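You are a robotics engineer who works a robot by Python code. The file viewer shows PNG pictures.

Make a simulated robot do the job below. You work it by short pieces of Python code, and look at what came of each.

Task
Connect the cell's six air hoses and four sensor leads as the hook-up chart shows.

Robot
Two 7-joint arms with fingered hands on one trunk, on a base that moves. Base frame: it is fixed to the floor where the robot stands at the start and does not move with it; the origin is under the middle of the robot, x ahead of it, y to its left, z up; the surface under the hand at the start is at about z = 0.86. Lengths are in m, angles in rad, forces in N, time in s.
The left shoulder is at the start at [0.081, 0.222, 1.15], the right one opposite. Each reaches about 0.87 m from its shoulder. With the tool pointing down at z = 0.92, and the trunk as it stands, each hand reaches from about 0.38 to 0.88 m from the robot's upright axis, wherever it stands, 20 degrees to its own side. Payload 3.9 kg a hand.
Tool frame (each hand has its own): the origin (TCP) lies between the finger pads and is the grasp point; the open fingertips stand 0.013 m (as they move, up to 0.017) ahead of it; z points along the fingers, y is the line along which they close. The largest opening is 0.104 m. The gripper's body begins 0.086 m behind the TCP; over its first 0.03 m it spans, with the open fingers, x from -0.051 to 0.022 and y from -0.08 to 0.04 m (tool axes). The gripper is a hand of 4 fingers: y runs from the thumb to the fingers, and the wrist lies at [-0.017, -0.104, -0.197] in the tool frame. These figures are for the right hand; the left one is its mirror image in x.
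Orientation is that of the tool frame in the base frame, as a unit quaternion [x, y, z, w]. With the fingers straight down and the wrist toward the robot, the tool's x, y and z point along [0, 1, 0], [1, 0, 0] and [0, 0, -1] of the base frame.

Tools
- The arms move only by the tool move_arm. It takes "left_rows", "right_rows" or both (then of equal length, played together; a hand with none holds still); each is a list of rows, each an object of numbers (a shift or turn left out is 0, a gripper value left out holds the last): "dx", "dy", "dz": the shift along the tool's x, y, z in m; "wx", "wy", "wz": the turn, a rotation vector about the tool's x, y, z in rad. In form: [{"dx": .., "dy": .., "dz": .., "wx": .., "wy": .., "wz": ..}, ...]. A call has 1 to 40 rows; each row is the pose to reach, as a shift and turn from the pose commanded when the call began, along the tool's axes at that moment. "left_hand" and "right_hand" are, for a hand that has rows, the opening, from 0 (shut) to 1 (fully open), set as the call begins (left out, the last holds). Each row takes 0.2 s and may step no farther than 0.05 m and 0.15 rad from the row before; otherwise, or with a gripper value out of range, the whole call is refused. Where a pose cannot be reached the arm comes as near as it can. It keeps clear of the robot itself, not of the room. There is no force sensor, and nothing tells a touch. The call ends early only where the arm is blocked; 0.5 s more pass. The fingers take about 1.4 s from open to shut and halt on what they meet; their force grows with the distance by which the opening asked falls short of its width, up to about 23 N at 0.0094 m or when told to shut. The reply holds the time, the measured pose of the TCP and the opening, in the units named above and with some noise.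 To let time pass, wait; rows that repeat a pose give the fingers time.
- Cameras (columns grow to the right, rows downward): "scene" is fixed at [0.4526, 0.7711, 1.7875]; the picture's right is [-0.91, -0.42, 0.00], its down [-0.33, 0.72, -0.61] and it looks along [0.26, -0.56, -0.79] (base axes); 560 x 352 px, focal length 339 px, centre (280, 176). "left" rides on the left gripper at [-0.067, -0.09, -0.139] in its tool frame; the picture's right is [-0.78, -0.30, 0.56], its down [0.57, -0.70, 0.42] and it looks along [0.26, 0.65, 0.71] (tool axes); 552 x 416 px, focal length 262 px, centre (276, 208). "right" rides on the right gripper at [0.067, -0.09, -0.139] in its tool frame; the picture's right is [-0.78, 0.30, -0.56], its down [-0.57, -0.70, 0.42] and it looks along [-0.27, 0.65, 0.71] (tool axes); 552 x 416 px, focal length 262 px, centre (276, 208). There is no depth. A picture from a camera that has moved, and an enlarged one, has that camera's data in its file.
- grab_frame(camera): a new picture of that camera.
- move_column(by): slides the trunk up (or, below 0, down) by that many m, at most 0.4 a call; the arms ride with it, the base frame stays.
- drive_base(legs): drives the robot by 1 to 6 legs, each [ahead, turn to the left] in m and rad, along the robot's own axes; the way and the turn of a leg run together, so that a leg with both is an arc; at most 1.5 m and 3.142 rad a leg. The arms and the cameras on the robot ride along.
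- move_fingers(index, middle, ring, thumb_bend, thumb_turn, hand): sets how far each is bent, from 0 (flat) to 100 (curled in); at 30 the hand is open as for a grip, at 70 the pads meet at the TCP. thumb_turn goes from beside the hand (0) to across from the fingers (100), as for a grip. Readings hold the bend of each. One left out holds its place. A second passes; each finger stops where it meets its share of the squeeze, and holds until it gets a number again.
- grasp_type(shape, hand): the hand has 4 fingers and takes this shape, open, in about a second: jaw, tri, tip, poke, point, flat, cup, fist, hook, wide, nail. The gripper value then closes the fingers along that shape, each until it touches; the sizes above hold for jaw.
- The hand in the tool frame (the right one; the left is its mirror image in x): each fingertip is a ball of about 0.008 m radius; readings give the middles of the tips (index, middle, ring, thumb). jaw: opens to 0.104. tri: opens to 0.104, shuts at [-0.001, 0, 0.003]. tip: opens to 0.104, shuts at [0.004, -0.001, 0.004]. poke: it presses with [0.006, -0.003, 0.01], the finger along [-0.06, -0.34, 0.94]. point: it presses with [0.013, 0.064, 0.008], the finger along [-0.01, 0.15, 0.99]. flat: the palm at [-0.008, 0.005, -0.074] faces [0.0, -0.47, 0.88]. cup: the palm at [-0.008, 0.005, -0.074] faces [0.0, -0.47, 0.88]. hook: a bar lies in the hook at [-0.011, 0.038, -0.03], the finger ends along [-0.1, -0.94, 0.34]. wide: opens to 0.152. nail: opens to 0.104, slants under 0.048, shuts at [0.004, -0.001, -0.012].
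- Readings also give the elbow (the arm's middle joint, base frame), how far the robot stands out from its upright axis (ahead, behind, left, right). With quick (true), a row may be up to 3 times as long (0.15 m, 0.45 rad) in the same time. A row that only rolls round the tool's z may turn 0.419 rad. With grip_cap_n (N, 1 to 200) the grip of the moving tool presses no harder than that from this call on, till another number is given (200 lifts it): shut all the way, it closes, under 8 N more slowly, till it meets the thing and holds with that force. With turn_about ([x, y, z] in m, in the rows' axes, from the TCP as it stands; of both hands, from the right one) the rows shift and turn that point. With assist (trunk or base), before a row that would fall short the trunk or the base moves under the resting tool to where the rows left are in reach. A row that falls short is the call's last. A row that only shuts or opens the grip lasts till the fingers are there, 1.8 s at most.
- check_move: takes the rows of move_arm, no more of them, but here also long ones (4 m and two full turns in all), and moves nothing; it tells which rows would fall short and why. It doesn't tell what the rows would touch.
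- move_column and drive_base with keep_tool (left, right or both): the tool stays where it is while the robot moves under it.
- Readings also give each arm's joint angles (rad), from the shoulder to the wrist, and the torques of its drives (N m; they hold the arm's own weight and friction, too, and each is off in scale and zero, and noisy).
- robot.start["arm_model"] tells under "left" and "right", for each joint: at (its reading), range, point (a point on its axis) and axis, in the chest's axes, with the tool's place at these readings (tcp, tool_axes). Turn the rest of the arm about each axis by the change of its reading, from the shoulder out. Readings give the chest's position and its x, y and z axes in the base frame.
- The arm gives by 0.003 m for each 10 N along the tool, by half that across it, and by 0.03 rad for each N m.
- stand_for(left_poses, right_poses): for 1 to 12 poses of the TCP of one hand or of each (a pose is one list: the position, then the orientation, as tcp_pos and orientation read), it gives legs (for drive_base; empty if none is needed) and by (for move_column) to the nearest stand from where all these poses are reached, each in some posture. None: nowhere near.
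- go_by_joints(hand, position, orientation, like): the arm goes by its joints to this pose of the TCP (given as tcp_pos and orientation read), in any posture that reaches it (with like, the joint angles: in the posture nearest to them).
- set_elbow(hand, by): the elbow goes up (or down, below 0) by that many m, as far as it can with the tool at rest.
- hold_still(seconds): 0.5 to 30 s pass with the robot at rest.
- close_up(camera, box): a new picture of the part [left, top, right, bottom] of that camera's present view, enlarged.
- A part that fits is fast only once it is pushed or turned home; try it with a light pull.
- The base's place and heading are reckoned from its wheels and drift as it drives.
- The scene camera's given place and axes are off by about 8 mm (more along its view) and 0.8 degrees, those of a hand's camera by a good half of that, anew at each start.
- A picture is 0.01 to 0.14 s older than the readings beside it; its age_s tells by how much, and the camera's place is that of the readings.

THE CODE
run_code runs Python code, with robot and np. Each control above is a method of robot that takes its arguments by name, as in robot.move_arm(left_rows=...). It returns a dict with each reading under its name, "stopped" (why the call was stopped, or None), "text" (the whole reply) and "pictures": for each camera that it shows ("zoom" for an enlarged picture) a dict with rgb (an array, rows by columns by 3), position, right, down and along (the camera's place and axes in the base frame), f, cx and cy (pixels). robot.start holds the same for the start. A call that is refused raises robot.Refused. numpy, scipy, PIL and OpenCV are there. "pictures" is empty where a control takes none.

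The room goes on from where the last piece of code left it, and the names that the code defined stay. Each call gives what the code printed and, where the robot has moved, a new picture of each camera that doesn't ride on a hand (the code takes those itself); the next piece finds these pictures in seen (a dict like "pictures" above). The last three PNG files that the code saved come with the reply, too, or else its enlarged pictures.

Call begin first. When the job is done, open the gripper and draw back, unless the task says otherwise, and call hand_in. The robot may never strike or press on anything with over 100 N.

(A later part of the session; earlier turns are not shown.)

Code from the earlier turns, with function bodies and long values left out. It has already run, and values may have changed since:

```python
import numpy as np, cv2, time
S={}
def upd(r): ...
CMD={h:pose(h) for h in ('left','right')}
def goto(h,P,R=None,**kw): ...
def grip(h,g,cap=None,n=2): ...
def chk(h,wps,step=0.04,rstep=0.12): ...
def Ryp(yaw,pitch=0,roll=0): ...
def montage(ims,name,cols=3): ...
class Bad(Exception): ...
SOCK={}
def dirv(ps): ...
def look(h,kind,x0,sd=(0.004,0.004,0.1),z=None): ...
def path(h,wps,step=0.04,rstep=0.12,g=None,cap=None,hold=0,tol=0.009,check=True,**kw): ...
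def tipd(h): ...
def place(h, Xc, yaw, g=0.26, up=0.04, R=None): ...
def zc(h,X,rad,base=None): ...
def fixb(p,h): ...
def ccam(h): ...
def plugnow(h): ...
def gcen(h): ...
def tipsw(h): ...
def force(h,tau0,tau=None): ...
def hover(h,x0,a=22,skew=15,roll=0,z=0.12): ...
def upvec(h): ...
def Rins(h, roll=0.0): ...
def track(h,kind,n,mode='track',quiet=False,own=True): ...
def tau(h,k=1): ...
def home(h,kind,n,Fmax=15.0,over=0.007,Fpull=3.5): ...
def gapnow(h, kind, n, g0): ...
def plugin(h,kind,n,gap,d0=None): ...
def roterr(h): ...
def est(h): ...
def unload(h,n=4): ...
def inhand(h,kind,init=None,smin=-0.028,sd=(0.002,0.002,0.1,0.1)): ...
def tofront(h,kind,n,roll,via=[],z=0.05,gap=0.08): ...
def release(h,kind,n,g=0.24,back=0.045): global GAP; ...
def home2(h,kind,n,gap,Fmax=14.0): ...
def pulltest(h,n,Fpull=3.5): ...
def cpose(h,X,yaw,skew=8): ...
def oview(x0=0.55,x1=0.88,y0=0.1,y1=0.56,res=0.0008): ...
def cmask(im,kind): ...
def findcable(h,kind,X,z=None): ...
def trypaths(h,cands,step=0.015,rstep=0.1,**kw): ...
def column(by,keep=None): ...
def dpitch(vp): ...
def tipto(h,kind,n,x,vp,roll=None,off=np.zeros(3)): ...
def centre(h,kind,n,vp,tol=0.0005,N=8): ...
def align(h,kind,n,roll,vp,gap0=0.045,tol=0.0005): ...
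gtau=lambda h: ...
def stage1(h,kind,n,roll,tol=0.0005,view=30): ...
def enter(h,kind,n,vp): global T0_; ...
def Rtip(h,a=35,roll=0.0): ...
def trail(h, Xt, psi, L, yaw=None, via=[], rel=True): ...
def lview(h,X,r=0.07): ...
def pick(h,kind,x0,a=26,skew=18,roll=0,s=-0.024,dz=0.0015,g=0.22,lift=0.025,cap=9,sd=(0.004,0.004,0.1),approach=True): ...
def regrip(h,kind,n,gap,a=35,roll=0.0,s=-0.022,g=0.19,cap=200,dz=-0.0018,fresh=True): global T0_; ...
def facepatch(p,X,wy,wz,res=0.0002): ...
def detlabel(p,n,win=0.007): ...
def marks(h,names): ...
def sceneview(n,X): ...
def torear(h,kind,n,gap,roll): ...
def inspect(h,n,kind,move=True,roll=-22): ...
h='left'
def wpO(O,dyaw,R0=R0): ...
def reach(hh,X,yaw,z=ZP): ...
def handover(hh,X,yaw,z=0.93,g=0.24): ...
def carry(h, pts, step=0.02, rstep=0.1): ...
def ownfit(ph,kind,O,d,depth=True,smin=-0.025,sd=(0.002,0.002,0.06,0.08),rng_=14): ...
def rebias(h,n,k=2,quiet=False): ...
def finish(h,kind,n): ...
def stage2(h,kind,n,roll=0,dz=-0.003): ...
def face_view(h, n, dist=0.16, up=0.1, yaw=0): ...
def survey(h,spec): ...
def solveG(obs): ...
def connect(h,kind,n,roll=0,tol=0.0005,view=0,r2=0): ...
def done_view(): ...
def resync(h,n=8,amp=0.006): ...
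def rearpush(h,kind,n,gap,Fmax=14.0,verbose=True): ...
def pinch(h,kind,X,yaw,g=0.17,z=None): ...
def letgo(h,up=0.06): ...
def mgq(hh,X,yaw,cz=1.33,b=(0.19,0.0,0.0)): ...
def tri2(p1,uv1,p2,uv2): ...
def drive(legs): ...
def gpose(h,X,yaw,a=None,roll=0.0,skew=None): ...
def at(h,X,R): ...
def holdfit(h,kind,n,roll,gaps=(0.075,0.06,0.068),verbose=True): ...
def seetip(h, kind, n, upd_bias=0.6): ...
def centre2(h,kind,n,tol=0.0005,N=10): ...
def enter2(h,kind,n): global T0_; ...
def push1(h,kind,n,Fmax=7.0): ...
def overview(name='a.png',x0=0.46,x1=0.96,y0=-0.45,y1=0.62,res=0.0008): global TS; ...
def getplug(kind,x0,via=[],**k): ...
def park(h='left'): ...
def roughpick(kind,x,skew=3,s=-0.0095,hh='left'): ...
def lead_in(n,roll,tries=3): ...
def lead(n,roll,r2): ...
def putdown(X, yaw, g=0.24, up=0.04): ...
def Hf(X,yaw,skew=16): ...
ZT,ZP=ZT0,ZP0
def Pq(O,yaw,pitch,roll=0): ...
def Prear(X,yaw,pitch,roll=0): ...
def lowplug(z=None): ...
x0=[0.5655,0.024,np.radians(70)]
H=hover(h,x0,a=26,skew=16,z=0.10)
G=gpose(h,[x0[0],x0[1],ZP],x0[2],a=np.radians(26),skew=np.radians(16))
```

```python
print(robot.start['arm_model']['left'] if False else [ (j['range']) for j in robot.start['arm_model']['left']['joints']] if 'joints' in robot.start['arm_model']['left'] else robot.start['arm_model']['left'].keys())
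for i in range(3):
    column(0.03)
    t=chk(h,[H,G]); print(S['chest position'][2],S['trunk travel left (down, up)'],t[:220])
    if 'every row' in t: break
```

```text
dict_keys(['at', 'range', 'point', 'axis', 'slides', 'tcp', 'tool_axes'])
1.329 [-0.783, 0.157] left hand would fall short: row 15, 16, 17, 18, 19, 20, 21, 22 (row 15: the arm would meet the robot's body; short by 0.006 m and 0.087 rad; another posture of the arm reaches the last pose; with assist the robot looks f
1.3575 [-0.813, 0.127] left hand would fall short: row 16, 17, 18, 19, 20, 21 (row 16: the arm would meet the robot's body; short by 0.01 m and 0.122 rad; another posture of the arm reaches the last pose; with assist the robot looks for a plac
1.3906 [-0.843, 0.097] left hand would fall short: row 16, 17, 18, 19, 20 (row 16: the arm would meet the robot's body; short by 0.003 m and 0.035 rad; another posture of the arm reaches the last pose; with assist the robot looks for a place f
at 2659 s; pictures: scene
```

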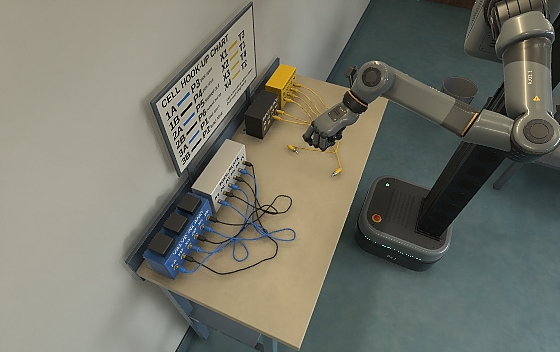

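```python
print(robot.start['arm_model']['left']['range'])
column(-0.06)
print(S['chest position'])
for a,sk in [(26,16),(26,8),(26,0),(18,16),(18,8),(10,3),(35,16),(26,-8)]:
    H=hover(h,x0,a=a,skew=sk,z=0.08); G=gpose(h,[x0[0],x0[1],ZP],x0[2],a=np.radians(a),skew=np.radians(sk))
    print(a,sk,chk(h,[H,G])[:170])
```

```text
[[-1.15192, 2.96706], [-0.40143, 2.56563], [-2.56563, 2.56563], [0.03491, 2.51327], [-2.86234, 2.86234], [-2.00713, 2.00713], [-3.00197, 3.00197]]
[0.2031, -0.3816, 1.3309]
26 16 left hand would fall short: row 15, 16, 17, 18, 19, 20, 21, 22 (row 15: the arm would meet the robot's body; short by 0.003 m and 0.035 rad; another posture of the arm re
26 8 left hand would fall short: row 16, 17, 18, 19, 20 (row 16: the arm would meet the robot's body; short by 0.01 m and 0.122 rad; another posture of the arm reaches the las
26 0 left hand would fall short: row 16, 17, 18 (row 16: the arm would meet the robot's body; short by 0.006 m and 0.07 rad; another posture of the arm reaches the last pose; 
18 16 left hand would fall short: row 15, 16, 17, 18, 19, 20, 21, 22 (row 15: the arm would meet the robot's body; short by 0.012 m and 0.14 rad; another posture of the arm rea
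18 8 left hand would fall short: row 15, 16, 17, 18, 19, 20, 21 (row 15: the arm would meet the robot's body; short by 0.011 m and 0.122 rad; another posture of the arm reache
10 3 left hand would fall short: row 14, 15, 16, 17, 18, 19, 20 (row 14: the arm would meet the robot's body; short by 0.014 m and 0.14 rad; another posture of the arm reaches
35 16 left hand would fall short: row 17, 18, 19, 20, 21, 22 (row 17: the arm would meet the robot's body; short by 0.013 m and 0.157 rad; another posture of the arm reaches th
26 -8 every row is in reach
left fingertips at the last pose, as now bent (base frame): [[0.544, 0.03, 0.869], [0.549, -0.009, 0.89], [0.543, -0.029, 0.89], [0.578, 0.004, 0.86
at 2660 s; pictures: scene
```

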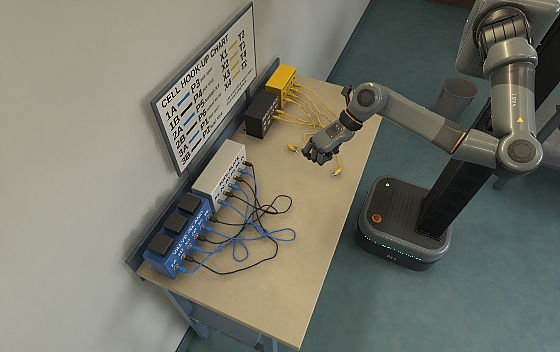

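```python
try:
    ims=getplug('y',[0.5655,0.024,70],skew=-9,s=-0.016)
except Bad as e:
    print('BAD',e)
print(tipd(h))
```

```text
BAD unreach: left hand would fall short: row 16 (row 16: the arm would meet the robot's body; short by 0.006 m and 0.07 rad; another posture of the arm reaches the last pose; with assist the robot looks for a place from which the rows are in reach)
left fingertips at the last pose, as now bent (base frame): [[0.
42.3
at 2660 s; pictures: scene
```

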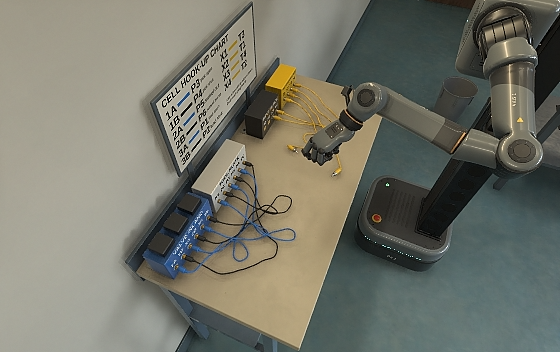

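```python
try:
    H=hover(h,x0,a=26,skew=-9,z=0.07)
    path(h,[H],step=0.03)
    print(S['left_joint angles'],S['left_elbow'])
    ims=pick(h,'y',x0,skew=-9,s=-0.016,sd=(0.006,0.006,0.12))
except Bad as e:
    print('BAD',e)
print(tipd(h))
```

```text
[-0.166, -0.115, -0.068, 1.843, -0.855, -2.018, 2.555] [0.2558, -0.1936, 1.04]
seen [0.5689 0.0286] 67.7 sc 0.52
  down [ 0.4 -1.8  2.5] [3.  2.1]
  closed 25.4 [3.  1.6]
inhand sc 0.42 O_tool [-16.9  -4.3  -0.8] d_tool [-0.9  -0.16  0.42] yaw,pitch [49.3  0.9] grip s -16.0 tips above axis 5.1 tipd 25.2
25.2
at 2671 s; pictures: scene, 6028_zoom.png, 6035_zoom.png, 6042_zoom.png
```

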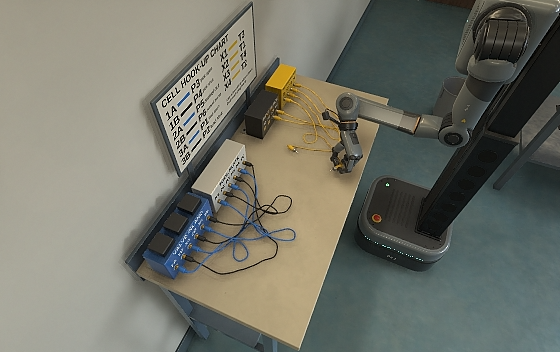

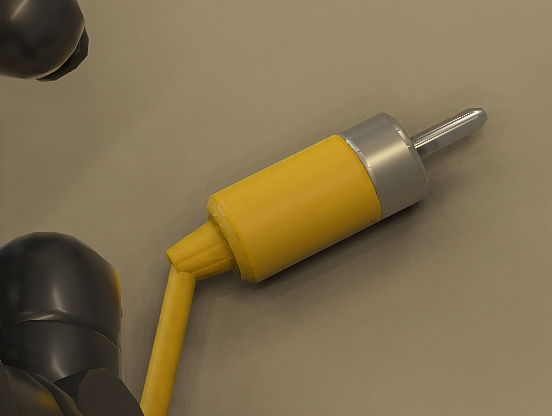

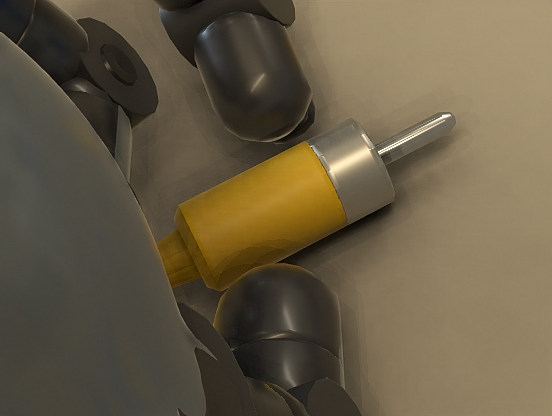

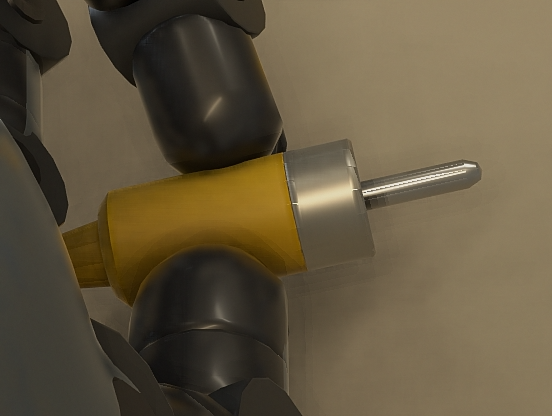

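```python
try:
    O0,d0=plugnow(h); print(O0)
    carry(h,[([0.62,0.05,0.905],42),([0.715,0.075,0.905],36)],step=0.015)
    im,sc=inhand(h,'y')
    place(h,np.array([0.70,0.062]),np.radians(36),g=0.24,up=0.05)
    goto(h,CMD[h][0]+[-0.02,-0.02,0.03],None)
    p=robot.grab_frame(camera='left')['pictures']['left']
    montage([im,p['rgb']],'b.png',2)
except Bad as e:
    print('BAD',e)
print(tipd(h),S['left_joint angles'])
```

```text
[0.5802 0.0397 0.8877]
inhand sc 0.49 O_tool [-17.2  -5.   -1.5] d_tool [-0.89 -0.17  0.42] yaw,pitch [36.   0.7] grip s -16.0 tips above axis 4.3 tipd 25.2
39.9 [0.117, 0.138, -0.054, 1.616, -0.616, -1.941, 2.402]
at 2679 s; pictures: scene, b.png
```

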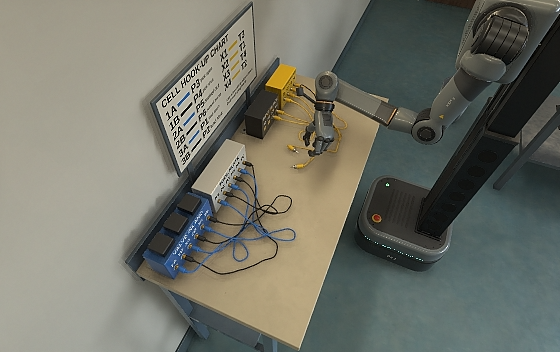

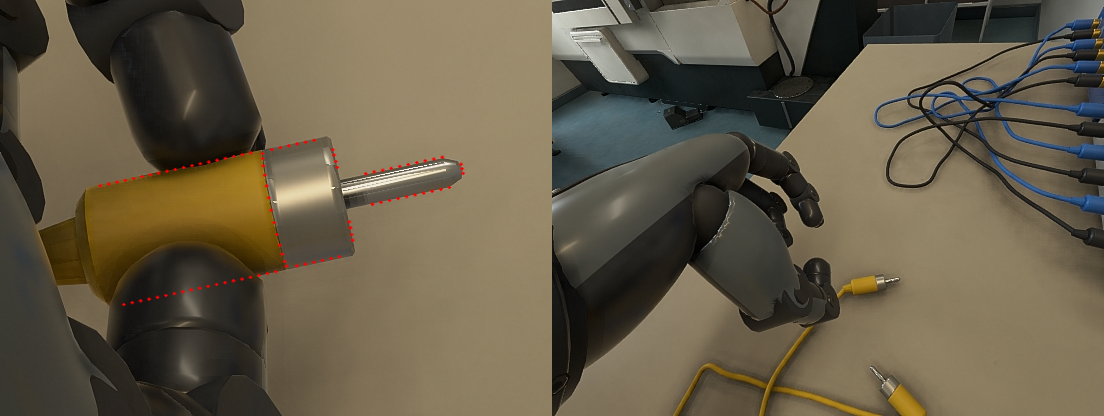

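```python
x,sc,im=look(h,'y',[0.70,0.062,np.radians(33)],sd=(0.006,0.006,0.2)); print(x[:2],np.degrees(x[2]),sc)
montage([im],'b.png',1)
x0=x.copy()
H=hover(h,x0,a=26,skew=16,z=0.07); G=gpose(h,[x0[0],x0[1],ZP],x0[2],a=np.radians(26),skew=np.radians(16))
print(chk(h,[H,G])[:300])
```

```text
[0.6981 0.0621] 34.21504667190462 0.507485172866428
every row is in reach
left fingertips at the last pose, as now bent (base frame): [[0.681, 0.071, 0.868], [0.677, 0.031, 0.891], [0.666, 0.013, 0.889], [0.707, 0.039, 0.866]]
at 2679 s; pictures: scene, b.png
```

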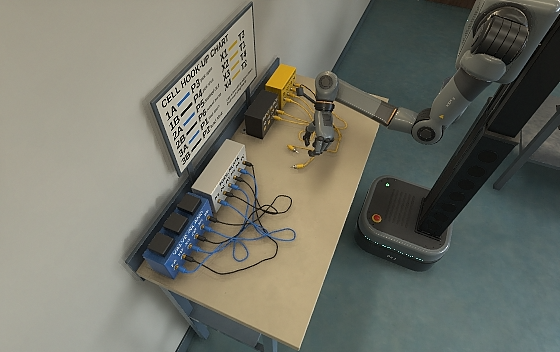

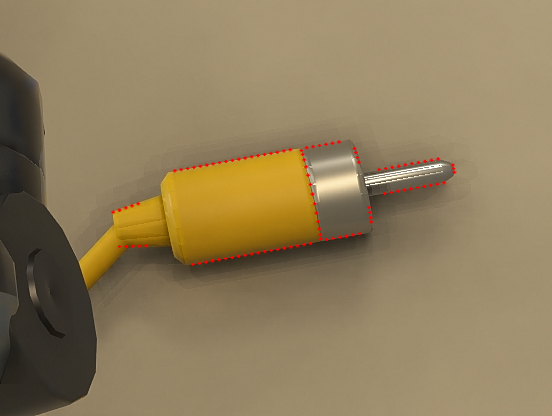

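```python
try:
    path(h,[H],step=0.03)
    ims=pick(h,'y',x0,skew=16,s=-0.0245)
    montage(ims,'b.png',3)
except Bad as e:
    print('BAD',e)
print(tipd(h))
```

```text
seen [0.699  0.0608] 34.2 sc 0.51
  down [ 1.4 -0.1  1.6] [3.  0.3]
  closed 25.6 [4.  3.7]
inhand sc 0.48 O_tool [-22.3  -9.2   2.4] d_tool [-0.85 -0.32  0.42] yaw,pitch [31.6 -0.6] grip s -23.6 tips above axis 5.2 tipd 25.6
25.6
at 2687 s; pictures: scene, b.png
```

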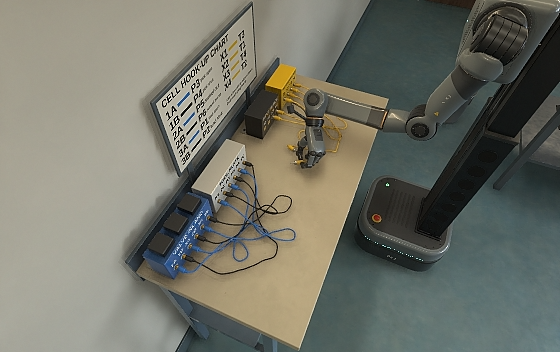

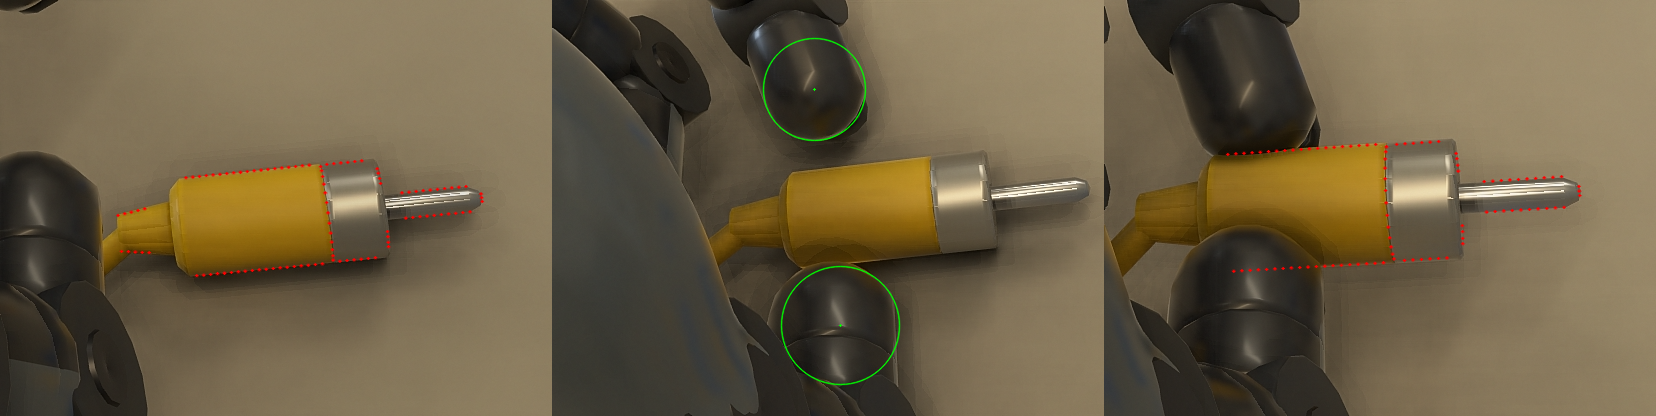

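```python
try:
    carry(h,[([0.705,0.05,0.94],25),([0.70,-0.02,0.99],10),([0.71,-0.10,0.99],0)],step=0.015)
    resync(h,6)
    im,sc=inhand(h,'y')
    tofront(h,'y','X2',-22,z=0.025,gap=0.085)
    im2,sc=inhand(h,'y')
    p=robot.grab_frame(camera='left')['pictures']['left']
    montage([im,im2,p['rgb']],'b.png',3)
except Bad as e:
    print('BAD',e)
print(tipd(h),S['left_joint angles'],SOCK['X2'],SOCK['X1'])
```

```text
resync [-1.4 -1.6 -1.1] [0.8 0.8 0.5] [-0.22 -0.2  -0.01]
inhand sc 0.52 O_tool [-22.6  -9.7   1.7] d_tool [-0.85 -0.32  0.42] yaw,pitch [ 0.2 -0.3] grip s -23.7 tips above axis 4.6 tipd 25.6
inhand sc 0.50 O_tool [-23.5  -8.3   1.6] d_tool [-0.87 -0.27  0.4 ] yaw,pitch [4.7 0.4] grip s -24.1 tips above axis 5.0 tipd 24.6
24.6 [0.129, 0.145, -0.152, 1.695, -0.241, -1.723, 2.244] [ 0.8706 -0.0632  0.8999] [ 0.8698 -0.0288  0.9001]
at 2695 s; pictures: scene, b.png
```

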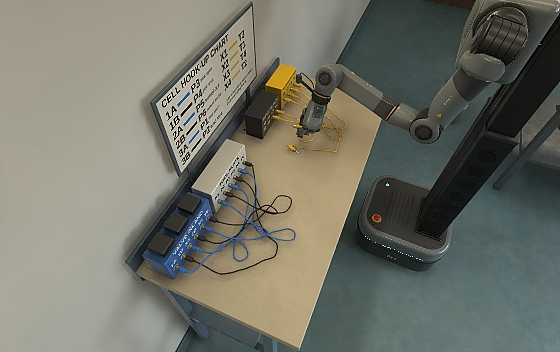

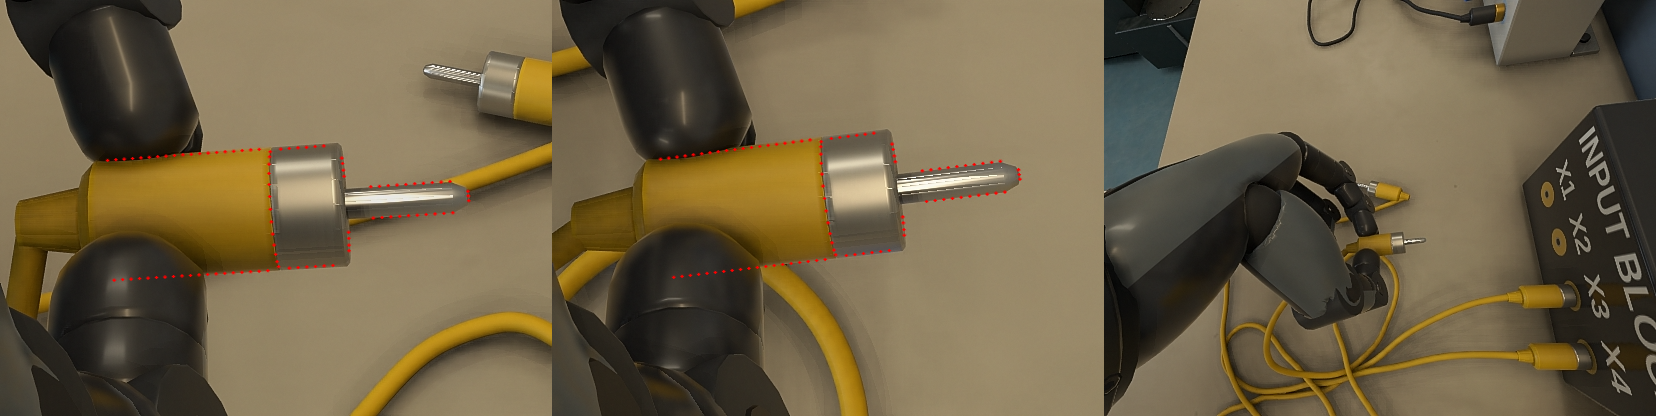

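```python
try:
    lead('X2',-22,-12)
except Bad as e:
    print('BAD',e)
```

```text
hf True bias [2.  6.7 0.5] sc 0.48 0.42 own [-1.  -0.4] st [-0.8 -1.3] O [-23.8  -9.6   0.7] skew [ 0.2  0.1 -0. ]
  hf True bias [2.1 6.8 0.9] sc 0.49 0.42 own [ 0.1 -0.3] st [ 0.2 -0.8] O [-23.6  -9.3   1.1] skew [ 0.3  0.1 -0. ]
  hf True bias [1.5 7.  1. ] sc 0.47 0.42 own [-0.1  0.5] st [ 0.1 -0.6] O [-23.7  -9.4   0.9] skew [ 0.1  0.1 -0. ]
   centre [-2.8 -0.6 -0. ] 0.37 [0.5 0.9]
   centre [-5.5  0.8 -0.6] 0.37 [-0.6 -0.3]
   centre [-3.1  0.3 -0.1] 0.37 [ 0.3 -0.2]
  tip [0.  0.5 0.3] sc 0.38 hand [0.7 0.5 0.3] F [ 2.  -0.3  0.1]
  tip [0.1 0.3 0. ] sc 0.37 hand [ 1.7  0.5 -0.1] F [ 3.6 -0.4  0.3]
  tip [0.2 0.7 0.1] sc 0.37 hand [0.6 0.7 0.1] F [ 5.  -0.1 -0.8]
  missed
  hf True bias [1.3 7.  0.2] sc 0.42 0.41 own [-2.   1.4] st [-1.8  0.4] O [-21.7 -10.4   1.5] skew [ 0.3  0.1 -0. ]
  hf True bias [1.5 7.1 0.4] sc 0.45 0.41 own [-0.5  0.6] st [-0.1 -1.4] O [-21.7 -10.3   1.7] skew [ 0.4  0.2 -0. ]
   centre [-3.1  0.1 -1. ] 0.36 [ 0.5 -0.5]
   centre [-3.4 -0.1  0.7] 0.37 [1.  0.5]
   centre [-3.4 -0.1  0.7] 0.37 [0.4 0.5]
   centre [-3.   0.5  0.4] 0.37 [1.3 0.3]
  tip [ 0.9  0.1 -0.1] sc 0.39 hand [ 1.7 -0.2  0.2] F [-0.5  0.2 -0. ]
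  tip [2.6 0.1 0.1] sc 0.40 hand [ 3.3 -0.   0.2] F [ 0.5  0.3 -0.4]
  tip [2.8 0.2 0.3] sc 0.38 hand [ 3.7 -0.2  0.7] F [ 0.2 -0.2  0.7]
  push1 [(-11.0, 0.2), (-9.6, 1.5), (-8.6, 3.4), (-6.2, 5.1), (-4.6, 3.9), (-2.9, 5.7), (-2.9, 7.7)] [ 7.7 -0.4  0.1]
  seen [11.3 -0.8  0.3] 0.28 False
bias [3.7 7.2 0.6] 3 maxres 0.46
SEAT X2 [-4.6 -0.1 -0.3] [0.  5.7] sc 0.48
bias [3.3 7.  0.5] 3 maxres 0.43
  tips off [-0.1  0.1 -0.3]
  gripped 15.8 [ 1.9 -1.4  0.1]
  gap/dir/F -5.0/(3,-3)/2 -4.4/(2,5)/6 -4.6/(1,2)/7 -4.5/(1,1)/8 -4.1/(1,-2)/11 -3.1/(0,-2)/14 -0.7/(1,0)/9 0.5/(0,-0)/12 0.1/(-1,-0)/13 -0.0/(-1,-0)/14 F [13.8 -1.4  0.6] sc 0.38
pushed -0.0 True 15.5
bias [2.3 6.9 1.4] 4 maxres 0.54
SEAT X2 [-0.4  0.2 -0.8] [-1.5 -5.1] sc 0.42
INSPECT X2 gap 0.25 dir [-1.6 -0.1] sc 0.37
at 2742 s; pictures: scene, a.png
```

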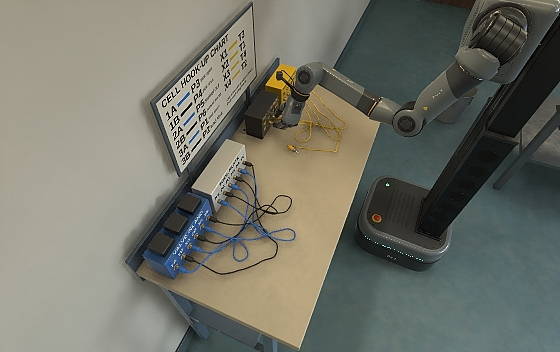

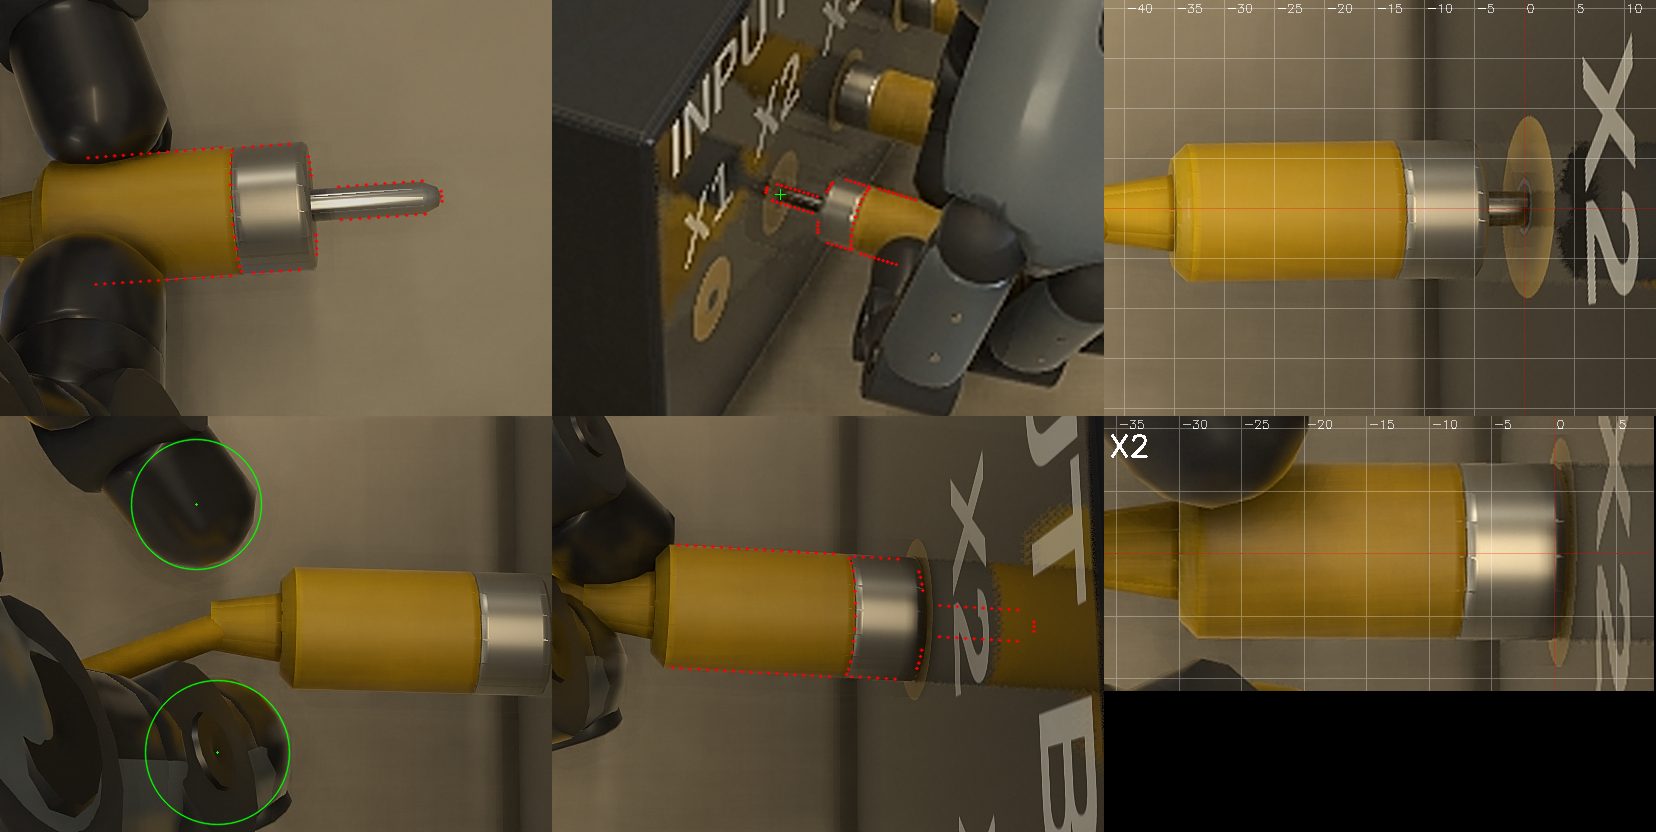

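```python
try:
    done_view()
except Bad as e:
    print('BAD',e)
overview('a.png',0.48,0.92,-0.3,0.15,0.0004)
```

```text
at 2753 s; pictures: scene, a.png
```

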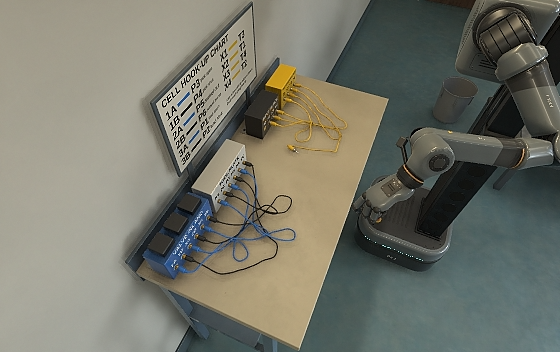

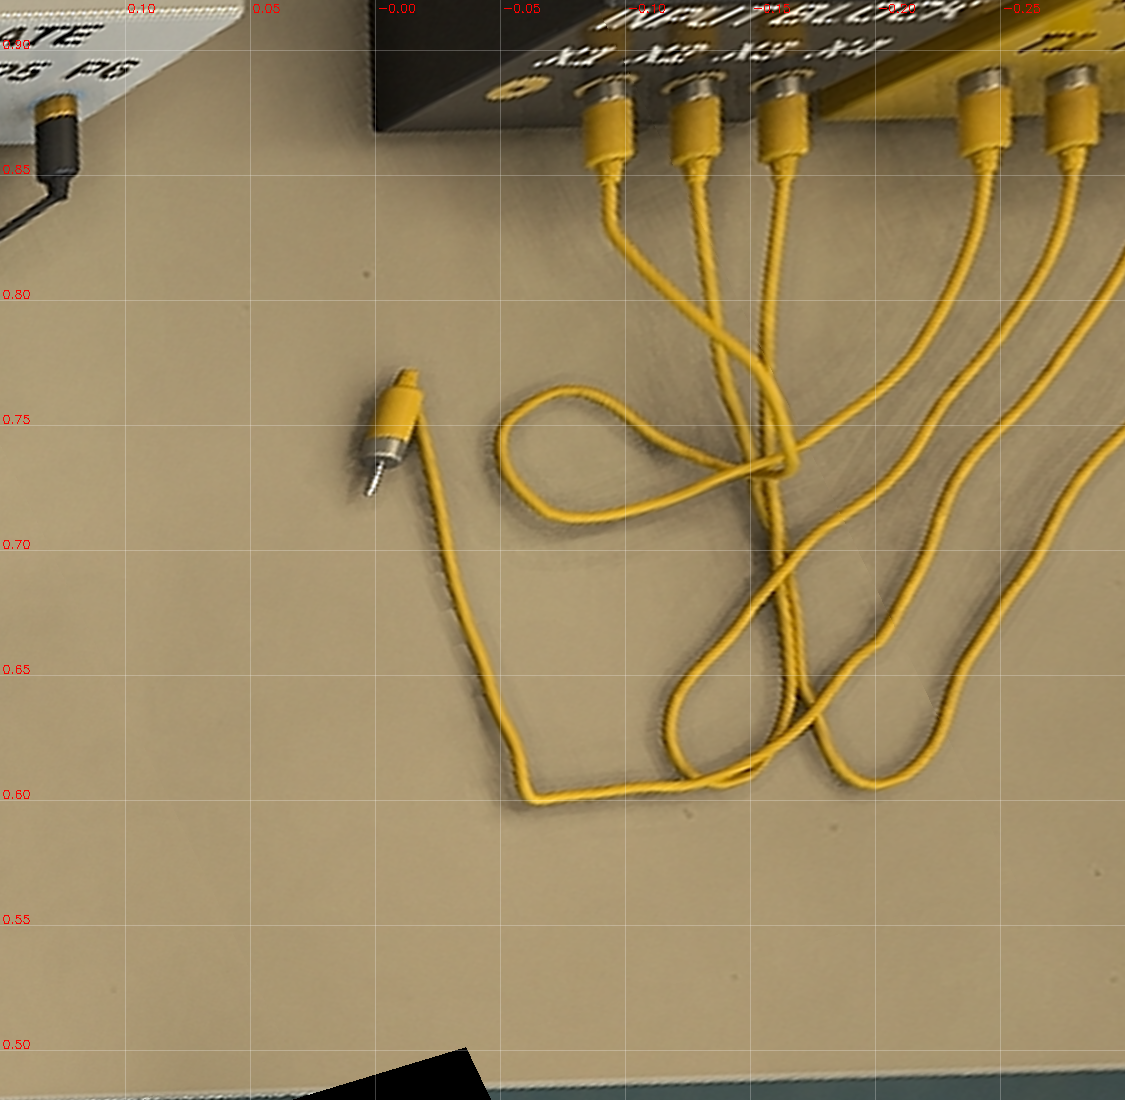

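```python
try:
    Xp=np.array([0.68,-0.036]); yw=np.radians(15)
    path(h,[(np.array([0.60,0.14,1.02]),Ryp(30,0)),cpose(h,np.r_[Xp,ZP+0.10]-0.035*dirv(yw),yw)])
    ims=pinch(h,'y',Xp,yw); montage(ims,'b.png',3)
except Bad as e:
    print('BAD',e)
print(tipd(h),gcen(h))
```

```text
cable [ 0.6805 -0.0378] 16.5
  tips [1.3 1.7]
  tipd 10.3
BAD missed
10.3 [ 0.6772 -0.0384  0.8906]
at 2764 s; pictures: scene, a.png
```

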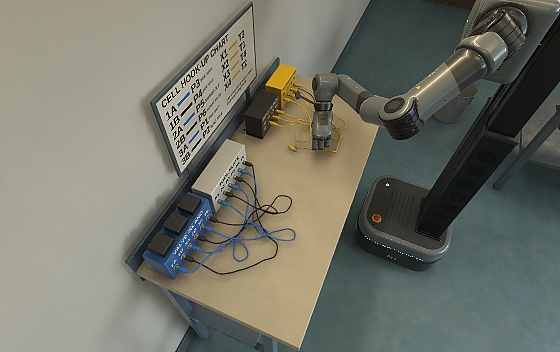

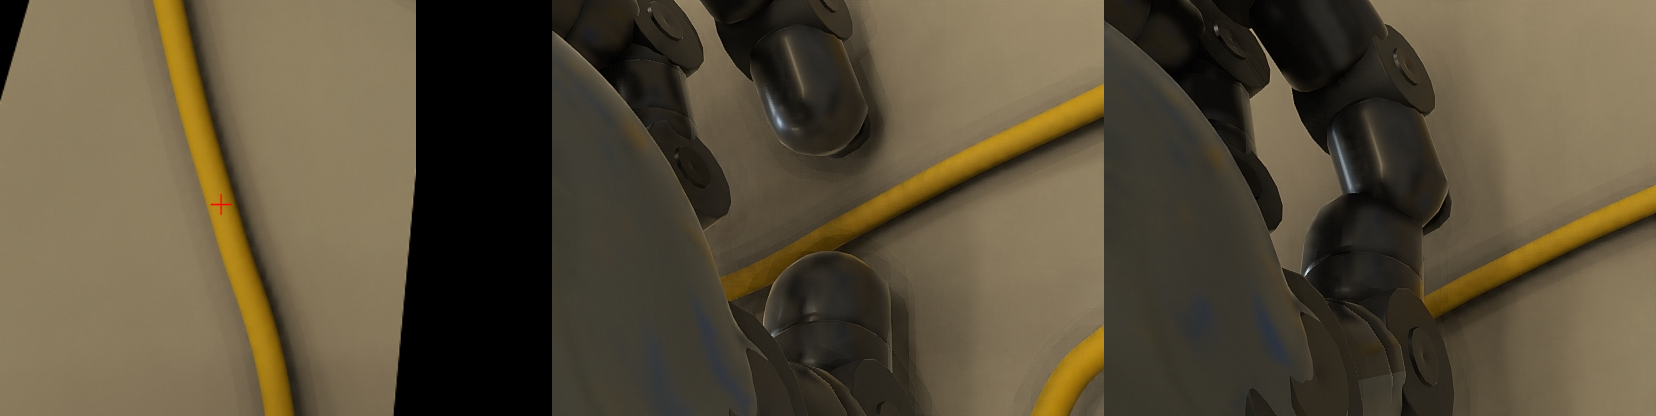

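```python
def pinch2(X,ps,g=0.17,dzs=(0.0005,-0.0007,-0.0018,-0.0028),thr=2.0):
    X=np.array([X[0],X[1],ZP])
    goto(h,*cpose(h,X+[0,0,0.02],ps),step=0.02,g=g,cap=200,hold=3); e=tipsw(h)[[0,3]].mean(0)-X; X[:2]-=0.8*e[:2]
    goto(h,*cpose(h,X+[0,0,0.006],ps),step=0.007); T0=tau(h)
    for dz in dzs:
        goto(h,*cpose(h,X+[0,0,dz],ps),step=0.007); t=(tipsw(h)[[0,3],2]-ZP); F=force(h,T0); print('  dz',dz,'tips',(t*1000).round(1),F.round(1))
        if abs(F[2])>thr: break
    i1=zc(h,X,0.04)['rgb']
    grip(h,0.0,cap=5,n=4)
    goto(h,*cpose(h,X+[0,0,0.022],ps),step=0.006); print('  tipd',tipd(h))
    return [i1,zc(h,gcen(h),0.04)['rgb']]
try:
    ims=pinch2([0.6805,-0.0378],np.radians(16.5)); montage(ims,'b.png',2)
except Bad as e:
    print('BAD',e)
```

```text
dz 0.0005 tips [1.4 2.4] [-0.  -0.3 -0.5]
  dz -0.0007 tips [-1.4 -0. ] [-0.2  0.2 -0.6]
  dz -0.0018 tips [-1.8  0.5] [-1.  -0.5 -1.5]
  dz -0.0028 tips [-0.5  0.1] [-0.8 -0.6 -4.1]
  tipd 13.7
at 2773 s; pictures: scene, b.png
```

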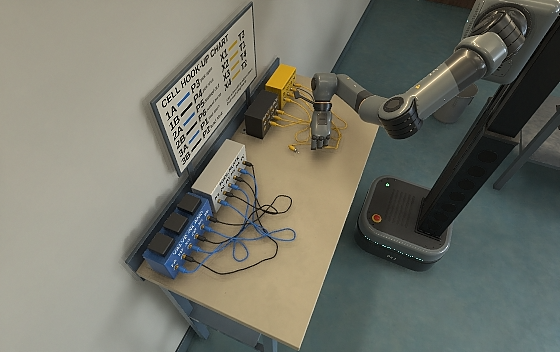

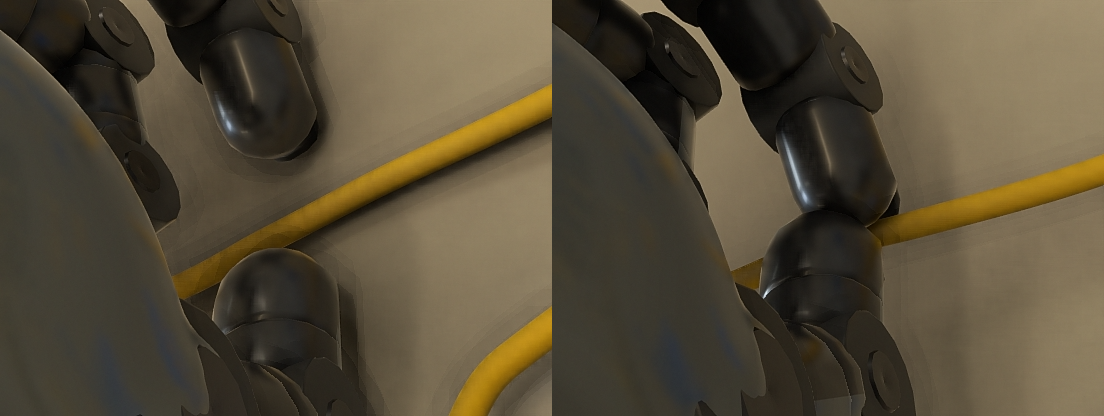

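```python
try:
    R=CMD[h][1]
    path(h,[at(h,[0.685,-0.02,0.92],R),at(h,[0.70,0.01,0.98],R),at(h,[0.70,0.03,1.03],R)],step=0.010)
    print(tipd(h))
    p=robot.grab_frame(camera='left')['pictures']['left']
    s=zc('scene',[0.72,0.03,0.95],0.15)
    montage([p['rgb'],s['rgb']],'b.png',2)
except Bad as e:
    print('BAD',e)
```

```text
13.7
at 2776 s; pictures: scene, b.png
```

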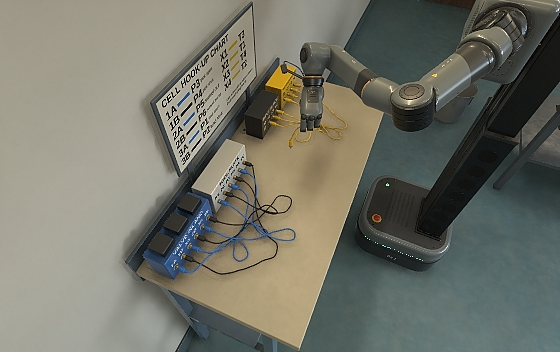

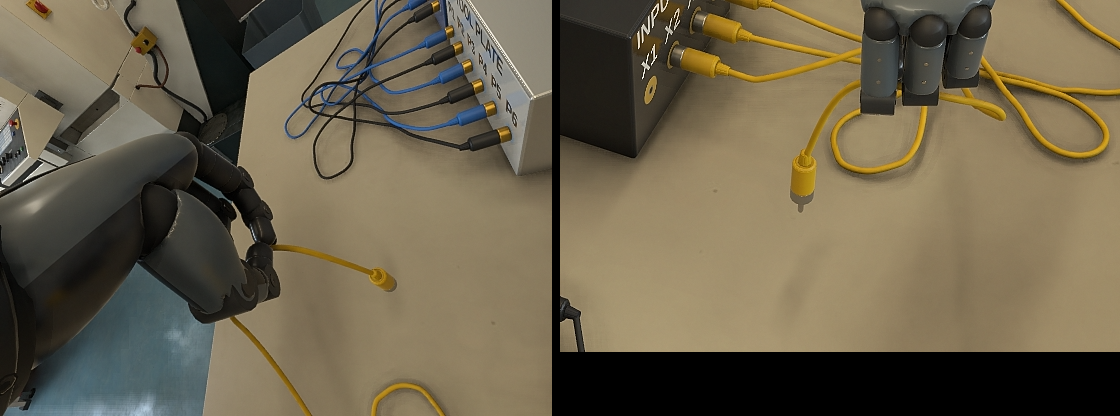

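```python
def rayp(p,u,v):
    d=p['along']+(u-p['cx'])/p['f']*p['right']+(v-p['cy'])/p['f']*p['down']; return np.array(p['position']),d/np.linalg.norm(d)
def tri_(rs):
    A=sum(np.eye(3)-np.outer(d,d) for o,d in rs); b=sum((np.eye(3)-np.outer(d,d))@o for o,d in rs); return np.linalg.solve(A,b)
pc=ccam(h)
print(s['rgb'].shape)
for nm,a,b in [('boot',(374,272),(805-560,155)),('front',(391,287),(801-560,200))]:
    print(nm,tri_([rayp(pc,*a),rayp(s,*b)]))
print(gcen(h))
X=tri_([rayp(pc,382,280),rayp(s,802-560,180)])
montage([zc(h,X,0.05)['rgb'],zc('scene',X,0.05)['rgb']],'b.png',2)
```

```text
(352, 560, 3)
boot [0.746  0.0248 0.9498]
front [0.7481 0.0219 0.9078]
[0.7008 0.0293 1.0335]
at 2779 s; pictures: b.png
```

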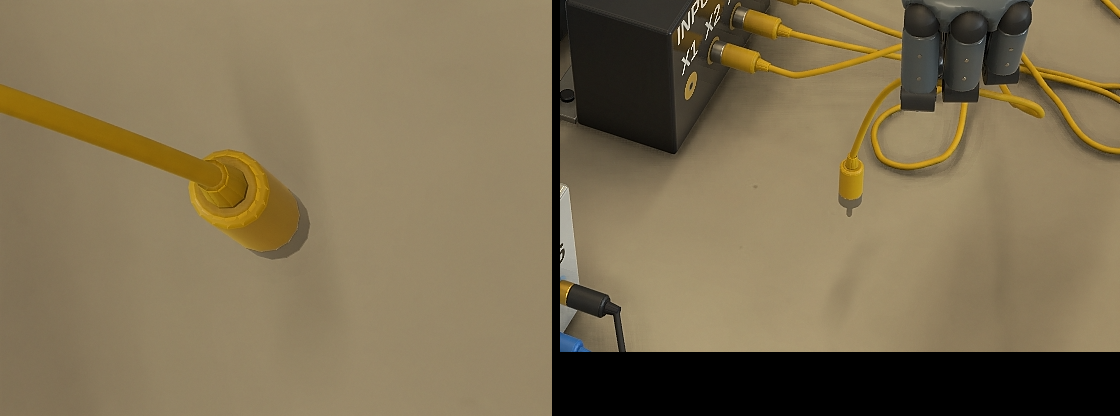

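```python
try:
    R=CMD[h][1]
    path(h,[at(h,[0.75,0.035,1.02],R),at(h,[0.75,0.035,1.003],R)],step=0.012,hold=2)
    path(h,[at(h,[0.715,0.033,0.983],R),at(h,[0.68,0.031,0.955],R)],step=0.008)
    s1=zc('scene',[0.74,0.03,0.9],0.1)['rgb']; p1=robot.grab_frame(camera='left')['pictures']['left']['rgb']
    montage([p1,s1],'b.png',2); print(tipd(h))
except Bad as e:
    print('BAD',e)
```

```text
13.7
at 2783 s; pictures: scene, b.png
```

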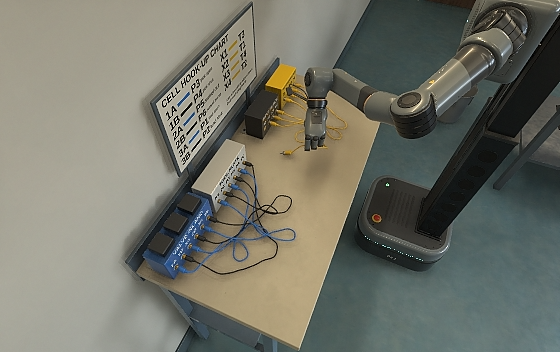

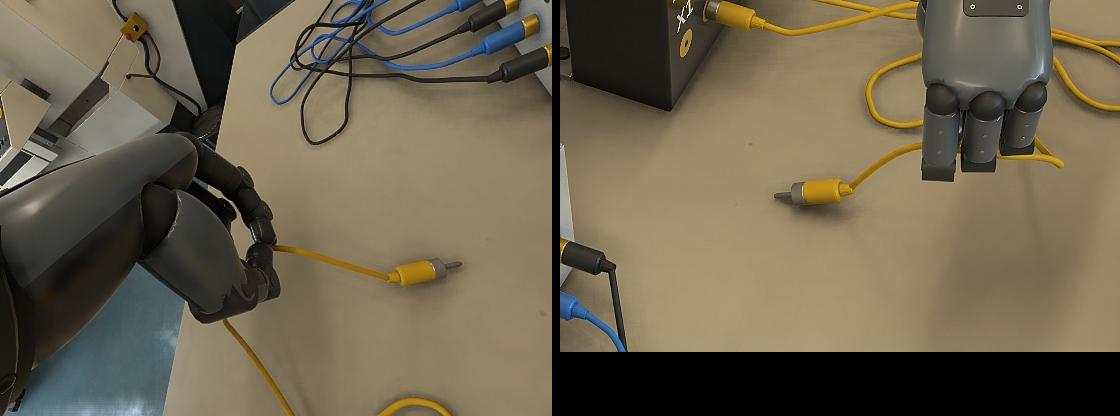

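```python
try:
    path(h,[at(h,[0.648,0.022,0.915],R),at(h,[0.625,0.012,0.876],R)],step=0.008)
    letgo(h,up=0.07)
    p=robot.grab_frame(camera='left')['pictures']['left']
    montage([p['rgb'],zc('scene',[0.72,0.03,0.87],0.12)['rgb']],'b.png',2)
except Bad as e:
    print('BAD',e)
```

```text
at 2790 s; pictures: scene, b.png
```

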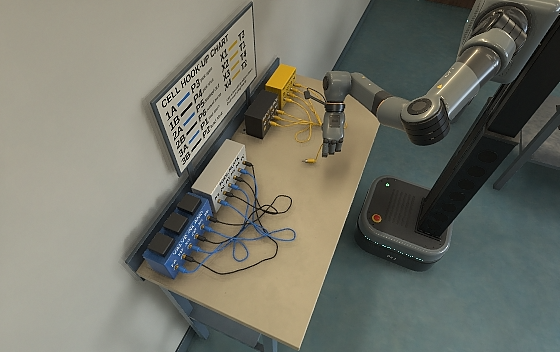

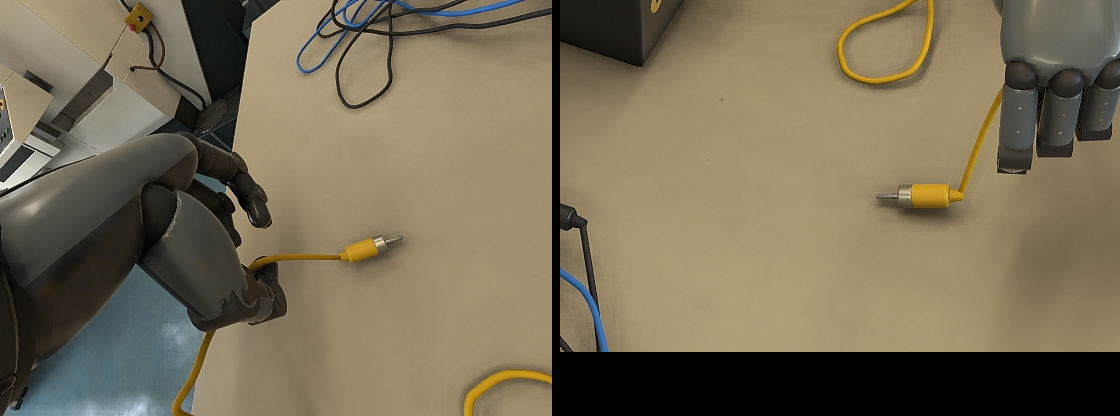

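```python
try:
    path(h,[at(h,[0.60,0.005,0.91],R),at(h,[0.585,0.0,0.874],R)],step=0.008)
    grip(h,0.5,cap=200,n=5)
    i1=robot.grab_frame(camera='left')['pictures']['left']['rgb']
    goto(h,CMD[h][0]+[0.0,-0.006,0.03],None,step=0.008)
    p=robot.grab_frame(camera='left')['pictures']['left']
    montage([i1,p['rgb'],zc('scene',[0.66,0.03,0.87],0.12)['rgb']],'b.png',3)
except Bad as e:
    print('BAD',e)
```

```text
at 2796 s; pictures: scene, b.png
```

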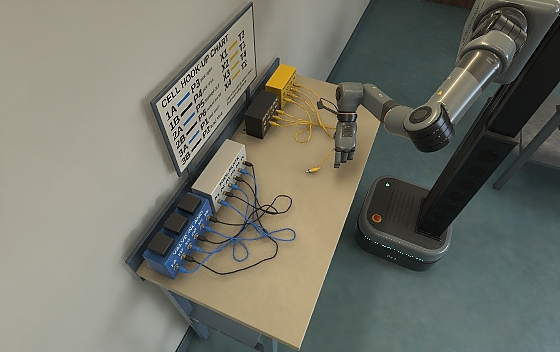

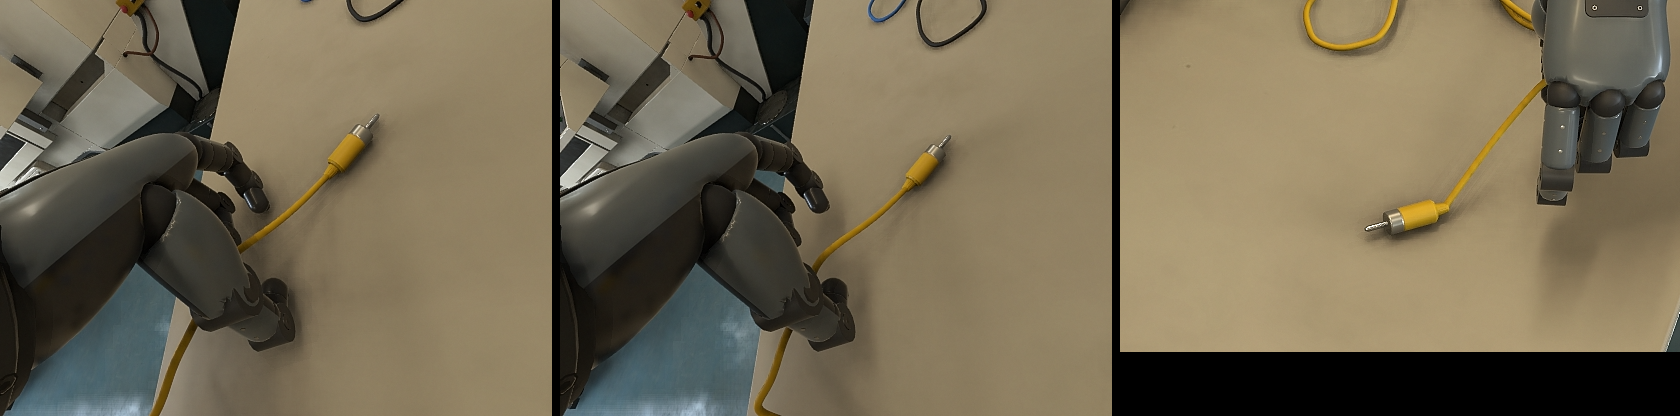

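```python
try:
    goto(h,CMD[h][0]+[0.0,0.0,0.04],None,step=0.012)
    grip(h,0.26,cap=200,n=3)
    pc=ccam(h); p=robot.grab_frame(camera='left')['pictures']['left']
    s=zc('scene',[0.66,0.03,0.87],0.12)
    def onz(p,u,v,z=ZP):
        o,d=rayp(p,u,v); return o+d*(z-o[2])/d[2]
    a=onz(s,1366-1120,229); b=onz(s,1447-1120,207); print(a,b)
    dd=a-b; yw=np.arctan2(dd[1],dd[0]); Xc=b+0.023*dd/np.linalg.norm(dd); print(Xc,np.degrees(yw))
    x,sc,im=look(h,'y',[Xc[0],Xc[1],yw],sd=(0.008,0.008,0.2)); print(x[:2],np.degrees(x[2]),sc)
    montage([p['rgb'],s['rgb'],im],'b.png',3)
except Bad as e:
    print('BAD',e)
```

```text
[0.6635 0.0736 0.868 ] [0.6269 0.0383 0.868 ]
[0.6435 0.0543 0.868 ] 44.01991293146715
[0.6359 0.0214] 23.99972028123251 0.2572979583577974
at 2799 s; pictures: scene, b.png
```

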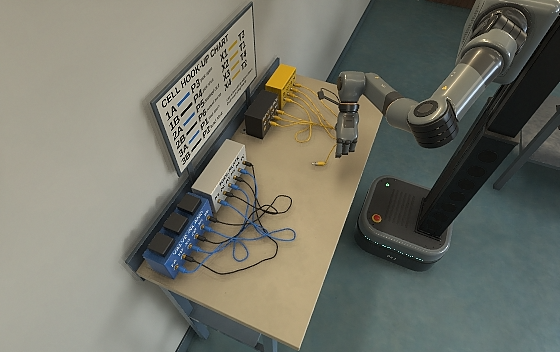

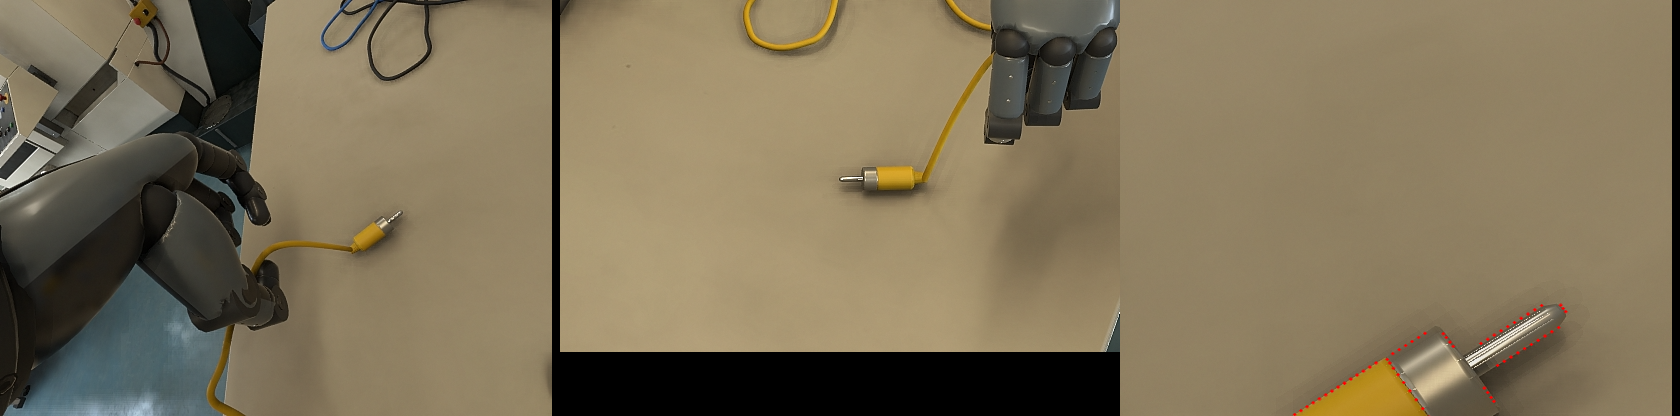

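```python
t=tipsw(h); print(t)
montage([zc(h,t[3],0.04)['rgb'],zc('scene',t[3],0.06)['rgb']],'b.png',2)
```

```text
[[ 0.5819  0.0157  0.9459]
 [ 0.5735 -0.0137  0.9808]
 [ 0.5583 -0.0242  0.9882]
 [ 0.5921 -0.026   0.9471]]
at 2800 s; pictures: b.png
```

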